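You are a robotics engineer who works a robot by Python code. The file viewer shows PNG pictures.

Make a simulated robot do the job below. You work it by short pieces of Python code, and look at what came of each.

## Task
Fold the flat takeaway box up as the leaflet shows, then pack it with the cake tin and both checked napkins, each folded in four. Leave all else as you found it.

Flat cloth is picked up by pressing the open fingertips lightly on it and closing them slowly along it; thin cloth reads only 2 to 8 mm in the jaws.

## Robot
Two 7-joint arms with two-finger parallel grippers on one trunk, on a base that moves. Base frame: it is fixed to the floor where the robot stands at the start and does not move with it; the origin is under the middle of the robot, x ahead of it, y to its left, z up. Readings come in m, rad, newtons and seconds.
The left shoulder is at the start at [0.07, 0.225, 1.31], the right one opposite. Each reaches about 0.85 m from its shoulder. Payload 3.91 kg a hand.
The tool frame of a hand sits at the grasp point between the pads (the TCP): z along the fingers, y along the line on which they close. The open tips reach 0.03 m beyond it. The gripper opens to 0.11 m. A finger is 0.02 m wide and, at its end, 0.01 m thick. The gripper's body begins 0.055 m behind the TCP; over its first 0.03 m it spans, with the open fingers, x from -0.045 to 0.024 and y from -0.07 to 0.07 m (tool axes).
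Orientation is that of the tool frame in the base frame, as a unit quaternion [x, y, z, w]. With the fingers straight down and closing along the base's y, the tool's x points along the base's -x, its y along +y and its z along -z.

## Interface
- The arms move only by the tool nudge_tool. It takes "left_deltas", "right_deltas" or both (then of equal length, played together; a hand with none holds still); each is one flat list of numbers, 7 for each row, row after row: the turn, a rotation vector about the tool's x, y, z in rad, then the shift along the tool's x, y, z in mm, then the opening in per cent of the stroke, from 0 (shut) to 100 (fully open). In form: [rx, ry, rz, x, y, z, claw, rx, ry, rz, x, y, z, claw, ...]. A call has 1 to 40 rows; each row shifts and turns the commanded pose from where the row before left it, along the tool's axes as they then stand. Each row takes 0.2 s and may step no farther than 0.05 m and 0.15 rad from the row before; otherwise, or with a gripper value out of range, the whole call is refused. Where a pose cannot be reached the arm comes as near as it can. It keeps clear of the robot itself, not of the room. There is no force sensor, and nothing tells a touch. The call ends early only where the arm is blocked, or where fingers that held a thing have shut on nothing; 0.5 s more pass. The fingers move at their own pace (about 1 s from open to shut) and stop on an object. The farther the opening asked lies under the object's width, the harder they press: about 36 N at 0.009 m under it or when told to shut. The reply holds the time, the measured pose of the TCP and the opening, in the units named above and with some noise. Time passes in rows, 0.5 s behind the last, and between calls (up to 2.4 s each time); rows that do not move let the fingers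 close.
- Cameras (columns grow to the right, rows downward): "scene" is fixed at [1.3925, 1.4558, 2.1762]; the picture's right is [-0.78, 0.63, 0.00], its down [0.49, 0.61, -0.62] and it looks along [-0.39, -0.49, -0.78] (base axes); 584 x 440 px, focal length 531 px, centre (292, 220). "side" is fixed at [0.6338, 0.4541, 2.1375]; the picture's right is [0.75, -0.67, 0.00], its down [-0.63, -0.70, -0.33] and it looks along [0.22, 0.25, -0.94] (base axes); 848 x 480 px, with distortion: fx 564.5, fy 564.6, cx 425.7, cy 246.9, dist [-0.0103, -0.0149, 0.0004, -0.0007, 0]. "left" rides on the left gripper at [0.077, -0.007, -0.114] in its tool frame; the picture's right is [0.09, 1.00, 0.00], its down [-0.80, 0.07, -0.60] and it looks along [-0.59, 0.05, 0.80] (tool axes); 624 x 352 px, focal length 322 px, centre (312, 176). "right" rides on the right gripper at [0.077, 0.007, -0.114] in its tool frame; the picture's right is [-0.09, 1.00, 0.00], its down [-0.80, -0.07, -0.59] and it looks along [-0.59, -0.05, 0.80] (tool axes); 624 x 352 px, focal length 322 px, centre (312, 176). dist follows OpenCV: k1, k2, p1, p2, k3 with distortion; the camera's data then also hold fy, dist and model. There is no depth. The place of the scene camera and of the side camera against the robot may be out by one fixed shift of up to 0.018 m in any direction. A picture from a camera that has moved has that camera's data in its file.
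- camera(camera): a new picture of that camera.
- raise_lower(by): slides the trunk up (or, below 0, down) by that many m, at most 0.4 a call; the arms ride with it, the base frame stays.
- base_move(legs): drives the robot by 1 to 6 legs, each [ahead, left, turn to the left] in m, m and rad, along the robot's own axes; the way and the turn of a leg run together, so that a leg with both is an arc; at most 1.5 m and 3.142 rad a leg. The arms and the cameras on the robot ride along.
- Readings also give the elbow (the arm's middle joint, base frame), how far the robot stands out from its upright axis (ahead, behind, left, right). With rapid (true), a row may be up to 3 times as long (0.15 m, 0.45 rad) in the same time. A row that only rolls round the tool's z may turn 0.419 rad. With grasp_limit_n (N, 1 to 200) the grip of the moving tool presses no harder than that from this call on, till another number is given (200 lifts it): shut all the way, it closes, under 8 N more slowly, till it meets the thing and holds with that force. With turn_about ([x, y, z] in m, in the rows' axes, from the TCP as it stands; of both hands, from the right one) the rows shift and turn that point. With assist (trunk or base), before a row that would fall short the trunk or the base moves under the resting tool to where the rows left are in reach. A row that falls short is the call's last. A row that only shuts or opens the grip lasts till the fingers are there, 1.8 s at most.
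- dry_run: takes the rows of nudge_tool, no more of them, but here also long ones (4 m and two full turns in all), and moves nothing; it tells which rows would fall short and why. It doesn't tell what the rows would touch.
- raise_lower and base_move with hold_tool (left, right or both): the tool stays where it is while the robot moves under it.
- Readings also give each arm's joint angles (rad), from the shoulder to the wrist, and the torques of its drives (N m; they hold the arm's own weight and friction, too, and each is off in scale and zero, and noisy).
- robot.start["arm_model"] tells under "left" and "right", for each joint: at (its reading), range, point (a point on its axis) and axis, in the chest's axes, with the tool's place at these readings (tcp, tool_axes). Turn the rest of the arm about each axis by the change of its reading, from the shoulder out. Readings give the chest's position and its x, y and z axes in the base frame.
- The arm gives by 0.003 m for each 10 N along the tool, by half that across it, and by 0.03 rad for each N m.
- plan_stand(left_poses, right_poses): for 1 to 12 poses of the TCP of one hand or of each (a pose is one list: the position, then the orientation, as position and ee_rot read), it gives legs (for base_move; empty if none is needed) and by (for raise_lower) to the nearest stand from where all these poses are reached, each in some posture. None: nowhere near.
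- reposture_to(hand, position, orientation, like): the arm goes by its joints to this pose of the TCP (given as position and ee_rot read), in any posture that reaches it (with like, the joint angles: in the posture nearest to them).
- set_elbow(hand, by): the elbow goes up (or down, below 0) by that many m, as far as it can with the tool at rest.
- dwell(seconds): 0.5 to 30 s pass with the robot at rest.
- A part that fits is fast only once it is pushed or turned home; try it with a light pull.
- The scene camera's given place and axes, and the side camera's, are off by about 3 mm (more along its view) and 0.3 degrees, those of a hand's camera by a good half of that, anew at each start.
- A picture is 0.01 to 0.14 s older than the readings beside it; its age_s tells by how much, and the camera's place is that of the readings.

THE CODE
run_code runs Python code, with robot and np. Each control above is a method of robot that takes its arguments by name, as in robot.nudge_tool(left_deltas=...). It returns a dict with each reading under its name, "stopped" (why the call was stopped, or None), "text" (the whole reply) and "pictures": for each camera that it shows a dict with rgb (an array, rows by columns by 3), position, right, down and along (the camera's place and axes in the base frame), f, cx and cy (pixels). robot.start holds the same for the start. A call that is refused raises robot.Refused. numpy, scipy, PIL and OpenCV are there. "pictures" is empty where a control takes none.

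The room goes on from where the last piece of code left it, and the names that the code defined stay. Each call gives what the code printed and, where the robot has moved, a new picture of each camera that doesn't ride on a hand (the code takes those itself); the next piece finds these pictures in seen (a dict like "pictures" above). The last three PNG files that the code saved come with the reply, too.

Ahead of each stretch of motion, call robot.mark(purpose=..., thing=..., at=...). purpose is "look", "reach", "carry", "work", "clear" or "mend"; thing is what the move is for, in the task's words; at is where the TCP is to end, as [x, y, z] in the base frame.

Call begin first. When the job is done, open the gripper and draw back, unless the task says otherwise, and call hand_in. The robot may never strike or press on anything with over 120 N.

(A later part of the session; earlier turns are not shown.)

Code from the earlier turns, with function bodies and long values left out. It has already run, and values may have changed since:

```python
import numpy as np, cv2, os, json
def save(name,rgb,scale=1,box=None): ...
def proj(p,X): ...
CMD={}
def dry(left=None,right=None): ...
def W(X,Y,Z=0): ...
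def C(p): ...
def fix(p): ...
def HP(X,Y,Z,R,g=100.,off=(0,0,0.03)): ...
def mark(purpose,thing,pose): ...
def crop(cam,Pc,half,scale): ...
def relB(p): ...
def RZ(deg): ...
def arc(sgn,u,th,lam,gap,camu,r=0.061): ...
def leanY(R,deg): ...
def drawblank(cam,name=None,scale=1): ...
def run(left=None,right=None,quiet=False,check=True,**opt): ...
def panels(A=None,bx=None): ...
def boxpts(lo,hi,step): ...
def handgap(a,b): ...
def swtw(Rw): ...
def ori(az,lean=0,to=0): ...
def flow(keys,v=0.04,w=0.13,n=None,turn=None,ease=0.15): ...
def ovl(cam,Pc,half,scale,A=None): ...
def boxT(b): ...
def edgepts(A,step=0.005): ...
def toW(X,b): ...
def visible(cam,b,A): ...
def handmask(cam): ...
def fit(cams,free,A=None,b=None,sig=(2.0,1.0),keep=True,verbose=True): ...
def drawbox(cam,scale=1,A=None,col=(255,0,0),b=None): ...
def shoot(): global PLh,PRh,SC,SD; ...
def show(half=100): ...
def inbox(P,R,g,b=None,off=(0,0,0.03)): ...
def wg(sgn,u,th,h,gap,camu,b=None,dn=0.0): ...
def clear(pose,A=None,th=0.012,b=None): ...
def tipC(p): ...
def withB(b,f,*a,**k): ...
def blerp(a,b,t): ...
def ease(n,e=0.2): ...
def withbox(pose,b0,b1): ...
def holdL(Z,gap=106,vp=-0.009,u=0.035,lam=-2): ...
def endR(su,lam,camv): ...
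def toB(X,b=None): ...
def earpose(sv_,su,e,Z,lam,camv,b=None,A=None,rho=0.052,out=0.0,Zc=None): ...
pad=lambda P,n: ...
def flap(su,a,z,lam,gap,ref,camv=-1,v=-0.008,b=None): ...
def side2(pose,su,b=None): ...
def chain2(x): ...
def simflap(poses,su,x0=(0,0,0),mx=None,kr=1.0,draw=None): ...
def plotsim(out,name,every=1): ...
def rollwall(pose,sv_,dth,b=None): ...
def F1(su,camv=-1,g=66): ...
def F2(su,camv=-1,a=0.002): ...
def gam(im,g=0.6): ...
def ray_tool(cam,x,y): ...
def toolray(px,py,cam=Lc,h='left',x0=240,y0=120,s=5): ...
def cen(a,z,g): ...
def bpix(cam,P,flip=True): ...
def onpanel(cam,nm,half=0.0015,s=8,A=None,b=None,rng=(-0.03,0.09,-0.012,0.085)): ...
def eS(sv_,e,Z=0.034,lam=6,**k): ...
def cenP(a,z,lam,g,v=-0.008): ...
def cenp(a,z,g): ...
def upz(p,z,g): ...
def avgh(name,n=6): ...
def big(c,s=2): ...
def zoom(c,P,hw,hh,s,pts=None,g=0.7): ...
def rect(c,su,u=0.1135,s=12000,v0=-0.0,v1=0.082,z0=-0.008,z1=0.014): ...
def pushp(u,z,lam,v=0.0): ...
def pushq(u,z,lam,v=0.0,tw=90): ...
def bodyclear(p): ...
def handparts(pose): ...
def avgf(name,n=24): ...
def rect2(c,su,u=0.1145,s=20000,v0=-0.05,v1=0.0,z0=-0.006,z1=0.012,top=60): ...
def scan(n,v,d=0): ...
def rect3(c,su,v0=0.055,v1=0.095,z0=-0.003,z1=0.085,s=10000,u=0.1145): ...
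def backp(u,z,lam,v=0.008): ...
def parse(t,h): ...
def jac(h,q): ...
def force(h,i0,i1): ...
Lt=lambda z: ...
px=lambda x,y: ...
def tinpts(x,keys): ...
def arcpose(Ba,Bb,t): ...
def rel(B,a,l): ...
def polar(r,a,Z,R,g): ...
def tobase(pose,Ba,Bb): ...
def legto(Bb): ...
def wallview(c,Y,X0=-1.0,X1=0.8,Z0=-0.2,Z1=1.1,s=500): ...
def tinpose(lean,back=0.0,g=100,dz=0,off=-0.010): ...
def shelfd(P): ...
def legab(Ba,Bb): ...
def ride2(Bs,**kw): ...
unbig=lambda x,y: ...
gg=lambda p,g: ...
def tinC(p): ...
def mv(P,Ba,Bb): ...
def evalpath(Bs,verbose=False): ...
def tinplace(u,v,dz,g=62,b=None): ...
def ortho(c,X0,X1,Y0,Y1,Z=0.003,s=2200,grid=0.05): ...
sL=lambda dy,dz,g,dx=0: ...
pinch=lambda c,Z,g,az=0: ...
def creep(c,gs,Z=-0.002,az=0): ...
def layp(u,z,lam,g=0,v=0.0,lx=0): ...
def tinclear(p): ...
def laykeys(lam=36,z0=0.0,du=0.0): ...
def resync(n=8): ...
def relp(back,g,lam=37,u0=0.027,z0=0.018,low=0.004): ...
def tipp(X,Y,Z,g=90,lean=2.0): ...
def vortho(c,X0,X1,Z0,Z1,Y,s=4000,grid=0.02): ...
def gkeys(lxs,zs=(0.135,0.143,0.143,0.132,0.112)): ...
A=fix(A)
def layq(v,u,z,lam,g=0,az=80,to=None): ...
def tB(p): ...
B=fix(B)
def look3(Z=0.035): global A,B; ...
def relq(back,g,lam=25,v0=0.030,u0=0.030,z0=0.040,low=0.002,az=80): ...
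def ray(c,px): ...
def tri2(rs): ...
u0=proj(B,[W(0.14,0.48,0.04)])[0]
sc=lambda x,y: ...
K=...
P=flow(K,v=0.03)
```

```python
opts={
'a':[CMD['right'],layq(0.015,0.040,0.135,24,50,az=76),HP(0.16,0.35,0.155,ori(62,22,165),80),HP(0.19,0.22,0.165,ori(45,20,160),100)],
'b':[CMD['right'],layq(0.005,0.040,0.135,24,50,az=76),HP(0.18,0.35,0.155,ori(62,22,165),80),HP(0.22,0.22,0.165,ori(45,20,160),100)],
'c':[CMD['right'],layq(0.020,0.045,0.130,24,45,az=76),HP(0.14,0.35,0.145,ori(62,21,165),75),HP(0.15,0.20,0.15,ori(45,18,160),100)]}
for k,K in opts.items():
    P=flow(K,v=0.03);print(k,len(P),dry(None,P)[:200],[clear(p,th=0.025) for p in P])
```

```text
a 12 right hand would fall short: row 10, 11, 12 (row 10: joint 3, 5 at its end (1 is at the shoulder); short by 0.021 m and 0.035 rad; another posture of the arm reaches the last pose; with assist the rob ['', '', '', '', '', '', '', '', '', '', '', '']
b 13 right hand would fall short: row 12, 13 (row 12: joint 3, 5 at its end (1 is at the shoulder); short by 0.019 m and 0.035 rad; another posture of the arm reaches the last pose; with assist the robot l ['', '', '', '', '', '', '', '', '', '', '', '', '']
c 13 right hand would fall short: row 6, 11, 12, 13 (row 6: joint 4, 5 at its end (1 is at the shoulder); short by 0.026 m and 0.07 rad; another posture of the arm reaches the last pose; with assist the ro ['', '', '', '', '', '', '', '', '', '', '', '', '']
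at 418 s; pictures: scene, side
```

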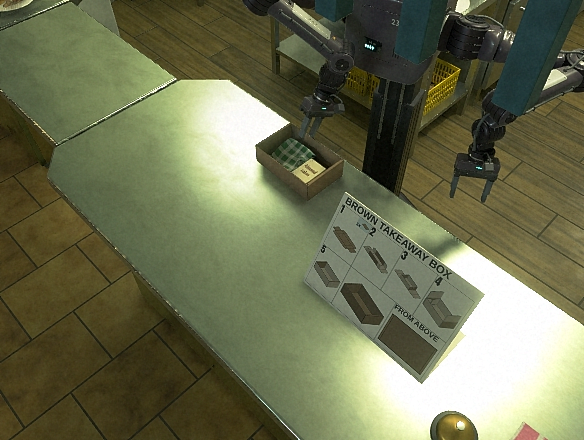

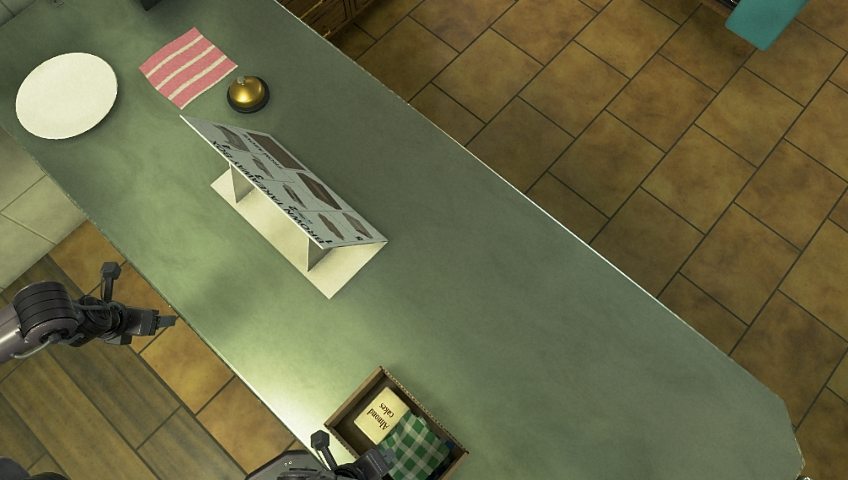

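```python
opts={
'a':[CMD['right'],layq(0.008,0.040,0.135,25,50,az=76,to=172),HP(0.185,0.35,0.155,ori(62,25,178),80),HP(0.235,0.23,0.160,ori(48,25,182),100)],
'b':[CMD['right'],layq(0.005,0.040,0.135,25,50,az=76,to=172),HP(0.195,0.35,0.155,ori(62,26,180),80),HP(0.26,0.24,0.160,ori(48,28,188),100)],
'c':[CMD['right'],layq(0.000,0.040,0.135,24,50,az=76,to=172),HP(0.21,0.36,0.150,ori(62,24,180),80),HP(0.29,0.26,0.155,ori(48,24,188),100)]}
PP=None
for k,K in opts.items():
    P=flow(K,v=0.03);t=dry(None,P);print(k,len(P),t[:160],[clear(p,th=0.025) for p in P])
    if t.startswith('every row'): PP=P;break
if PP:
    mark('clear','takeaway box',PP[-1])
    r=run(right=PP)
    shoot()
    A=avgf('side',12);A['rgb']=np.clip(A['rgb'],0,255).astype(np.uint8);A=fix(A)
    B=avgf('scene',12);B['rgb']=np.clip(B['rgb'],0,255).astype(np.uint8);B=fix(B)
    save('a.png',PRh['rgb'],1.7)
    save('b.png',crop(B,(0.14,0.49,0.04),54,10))
    save('c.png',ortho(A,0.04,0.26,0.34,0.64,0.075,3600,0.02))
```

```text
a 13 every row is in reach ['', '', '', '', '', '', '', '', '', '', '', '', '']
left [0.381  0.9921 1.0496] err [ 0.8 -1.5  0.5] ang 0.004 gap 0.0765 q [1.831, 1.721, -1.843, 2.267, -1.426, -0.23, -0.689] tq [3.84, -3.33, 5.97, 0.37, 0.32, -0.27, 0.07]
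right [0.702  0.2485 1.0661] err [ 0.3 -1.  -1.1] ang 0.002 gap 0.1095 q [2.009, 1.772, -1.986, 2.241, -1.288, -0.333, -1.726] tq [8.15, -5.76, 9.32, -0.19, 0.42, -0.57, -0.12]
t 421.9 base [0.1839, 0.497, 0.361] chest z 1.3175 out [0.45, 0.26, 0.59, 0.59]
at 422 s; pictures: scene, side, a.png, b.png, c.png
```

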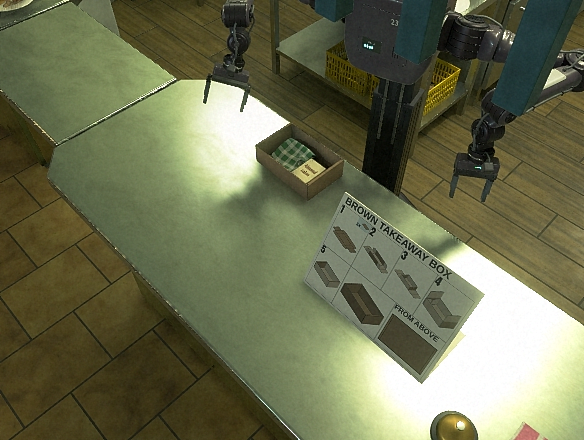

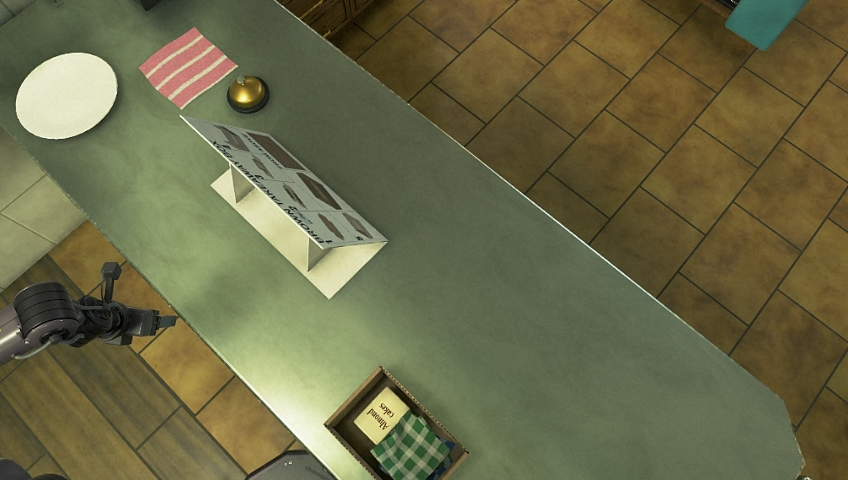

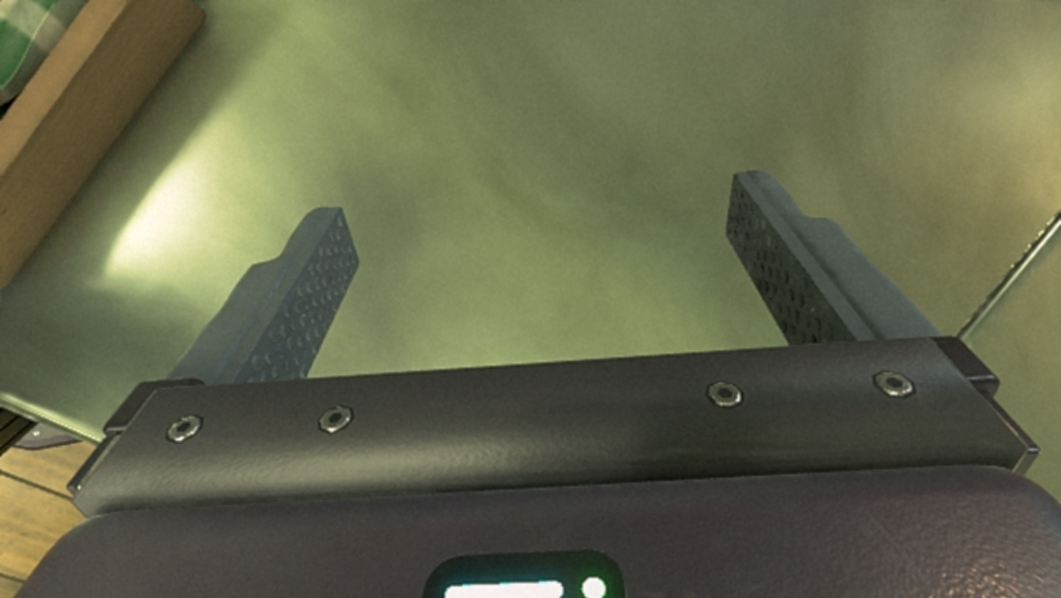

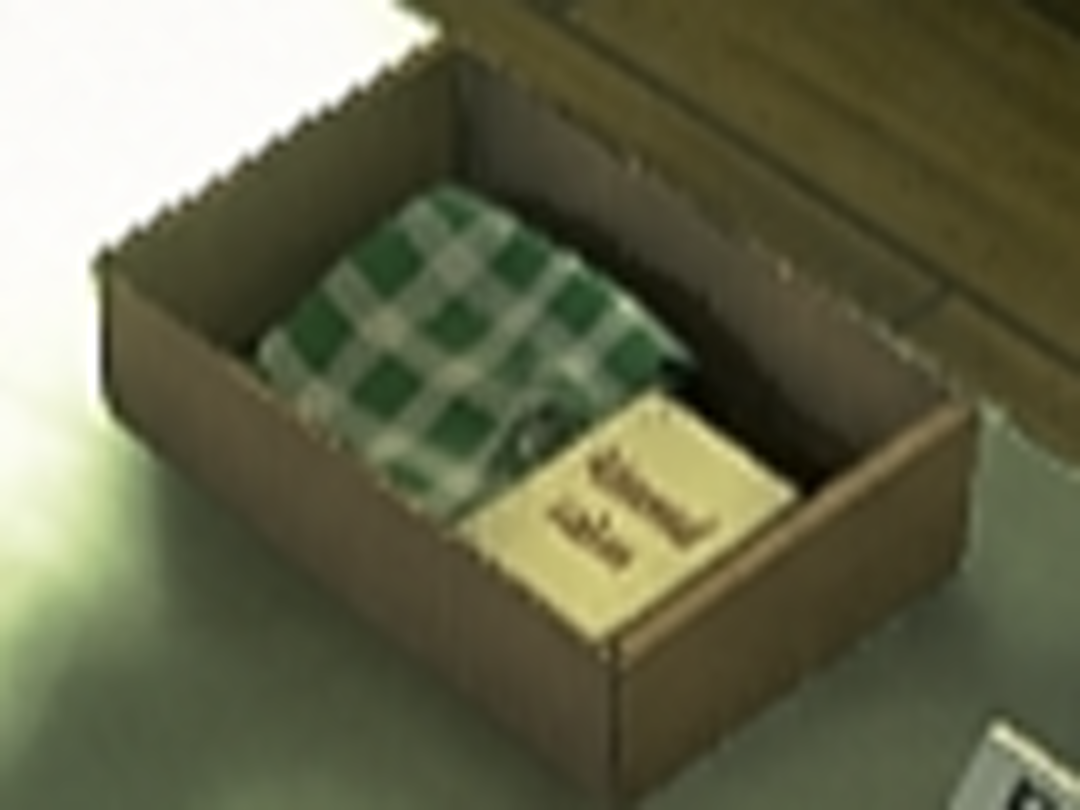

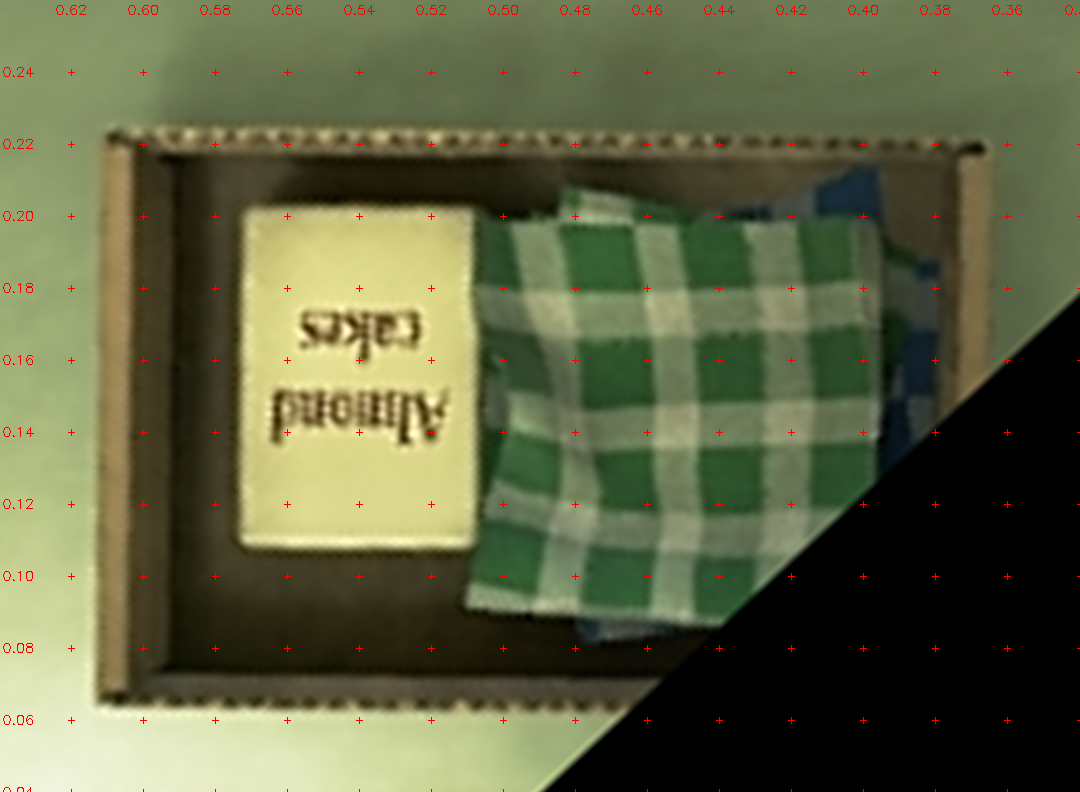

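```python
S0=robot.start['pictures']
save('a.png',np.vstack([S0['side']['rgb'],A['rgb']]))
save('b.png',np.hstack([S0['scene']['rgb'],B['rgb']]))
g=lambda im:cv2.cvtColor(np.ascontiguousarray(im),cv2.COLOR_RGB2GRAY)
for nm,(x0,y0,x1,y1) in {'plate':(12,48,122,142),'striped':(135,24,240,112),'bell':(222,72,274,118),'leaflet':(176,112,392,302)}.items():
    T=g(S0['side']['rgb'])[y0:y1,x0:x1];I=g(A['rgb'])[y0-10:y1+10,x0-10:x1+10]
    m=cv2.matchTemplate(I,T,cv2.TM_CCOEFF_NORMED);_,mx,_,loc=cv2.minMaxLoc(m);print(nm,(loc[0]-10,loc[1]-10),round(mx,3))
```

```text
plate (0, 0) 1.0
striped (0, 0) 0.998
bell (0, 0) 0.999
leaflet (0, 0) 0.924
at 422 s; pictures: a.png, b.png
```

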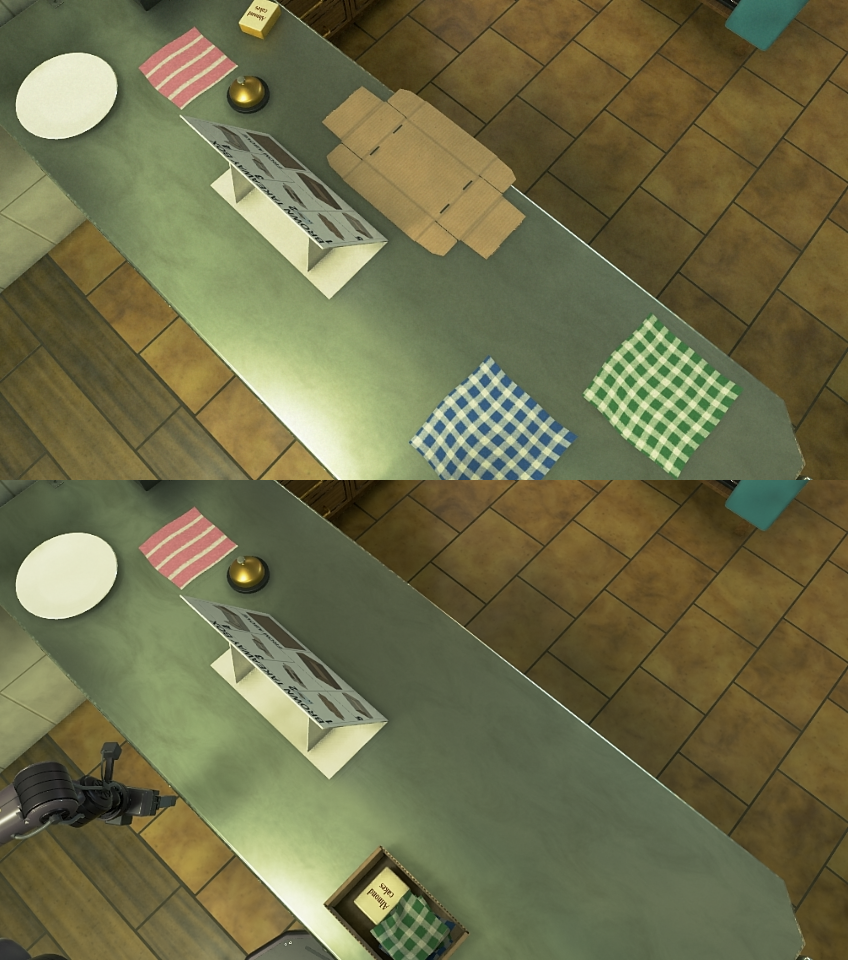

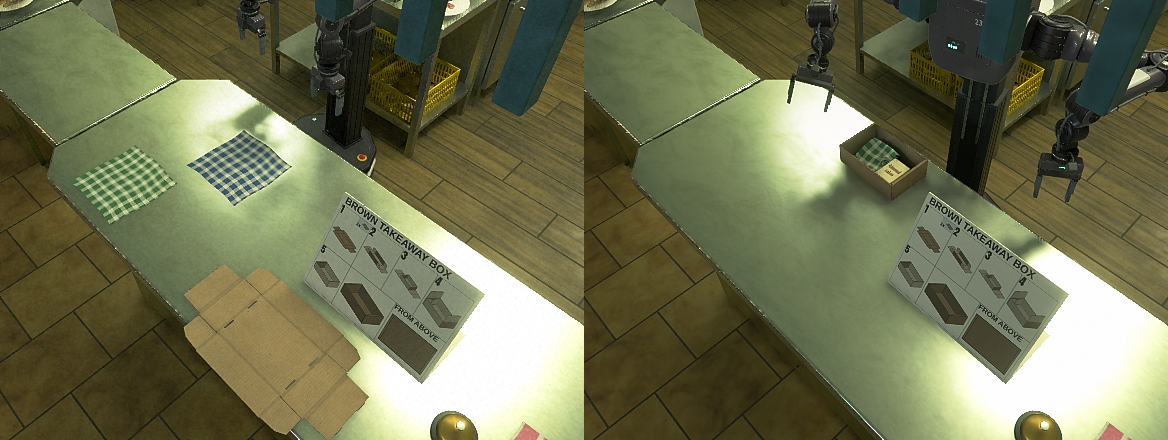

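Request:
hand_in()

```text
Handed in.
```

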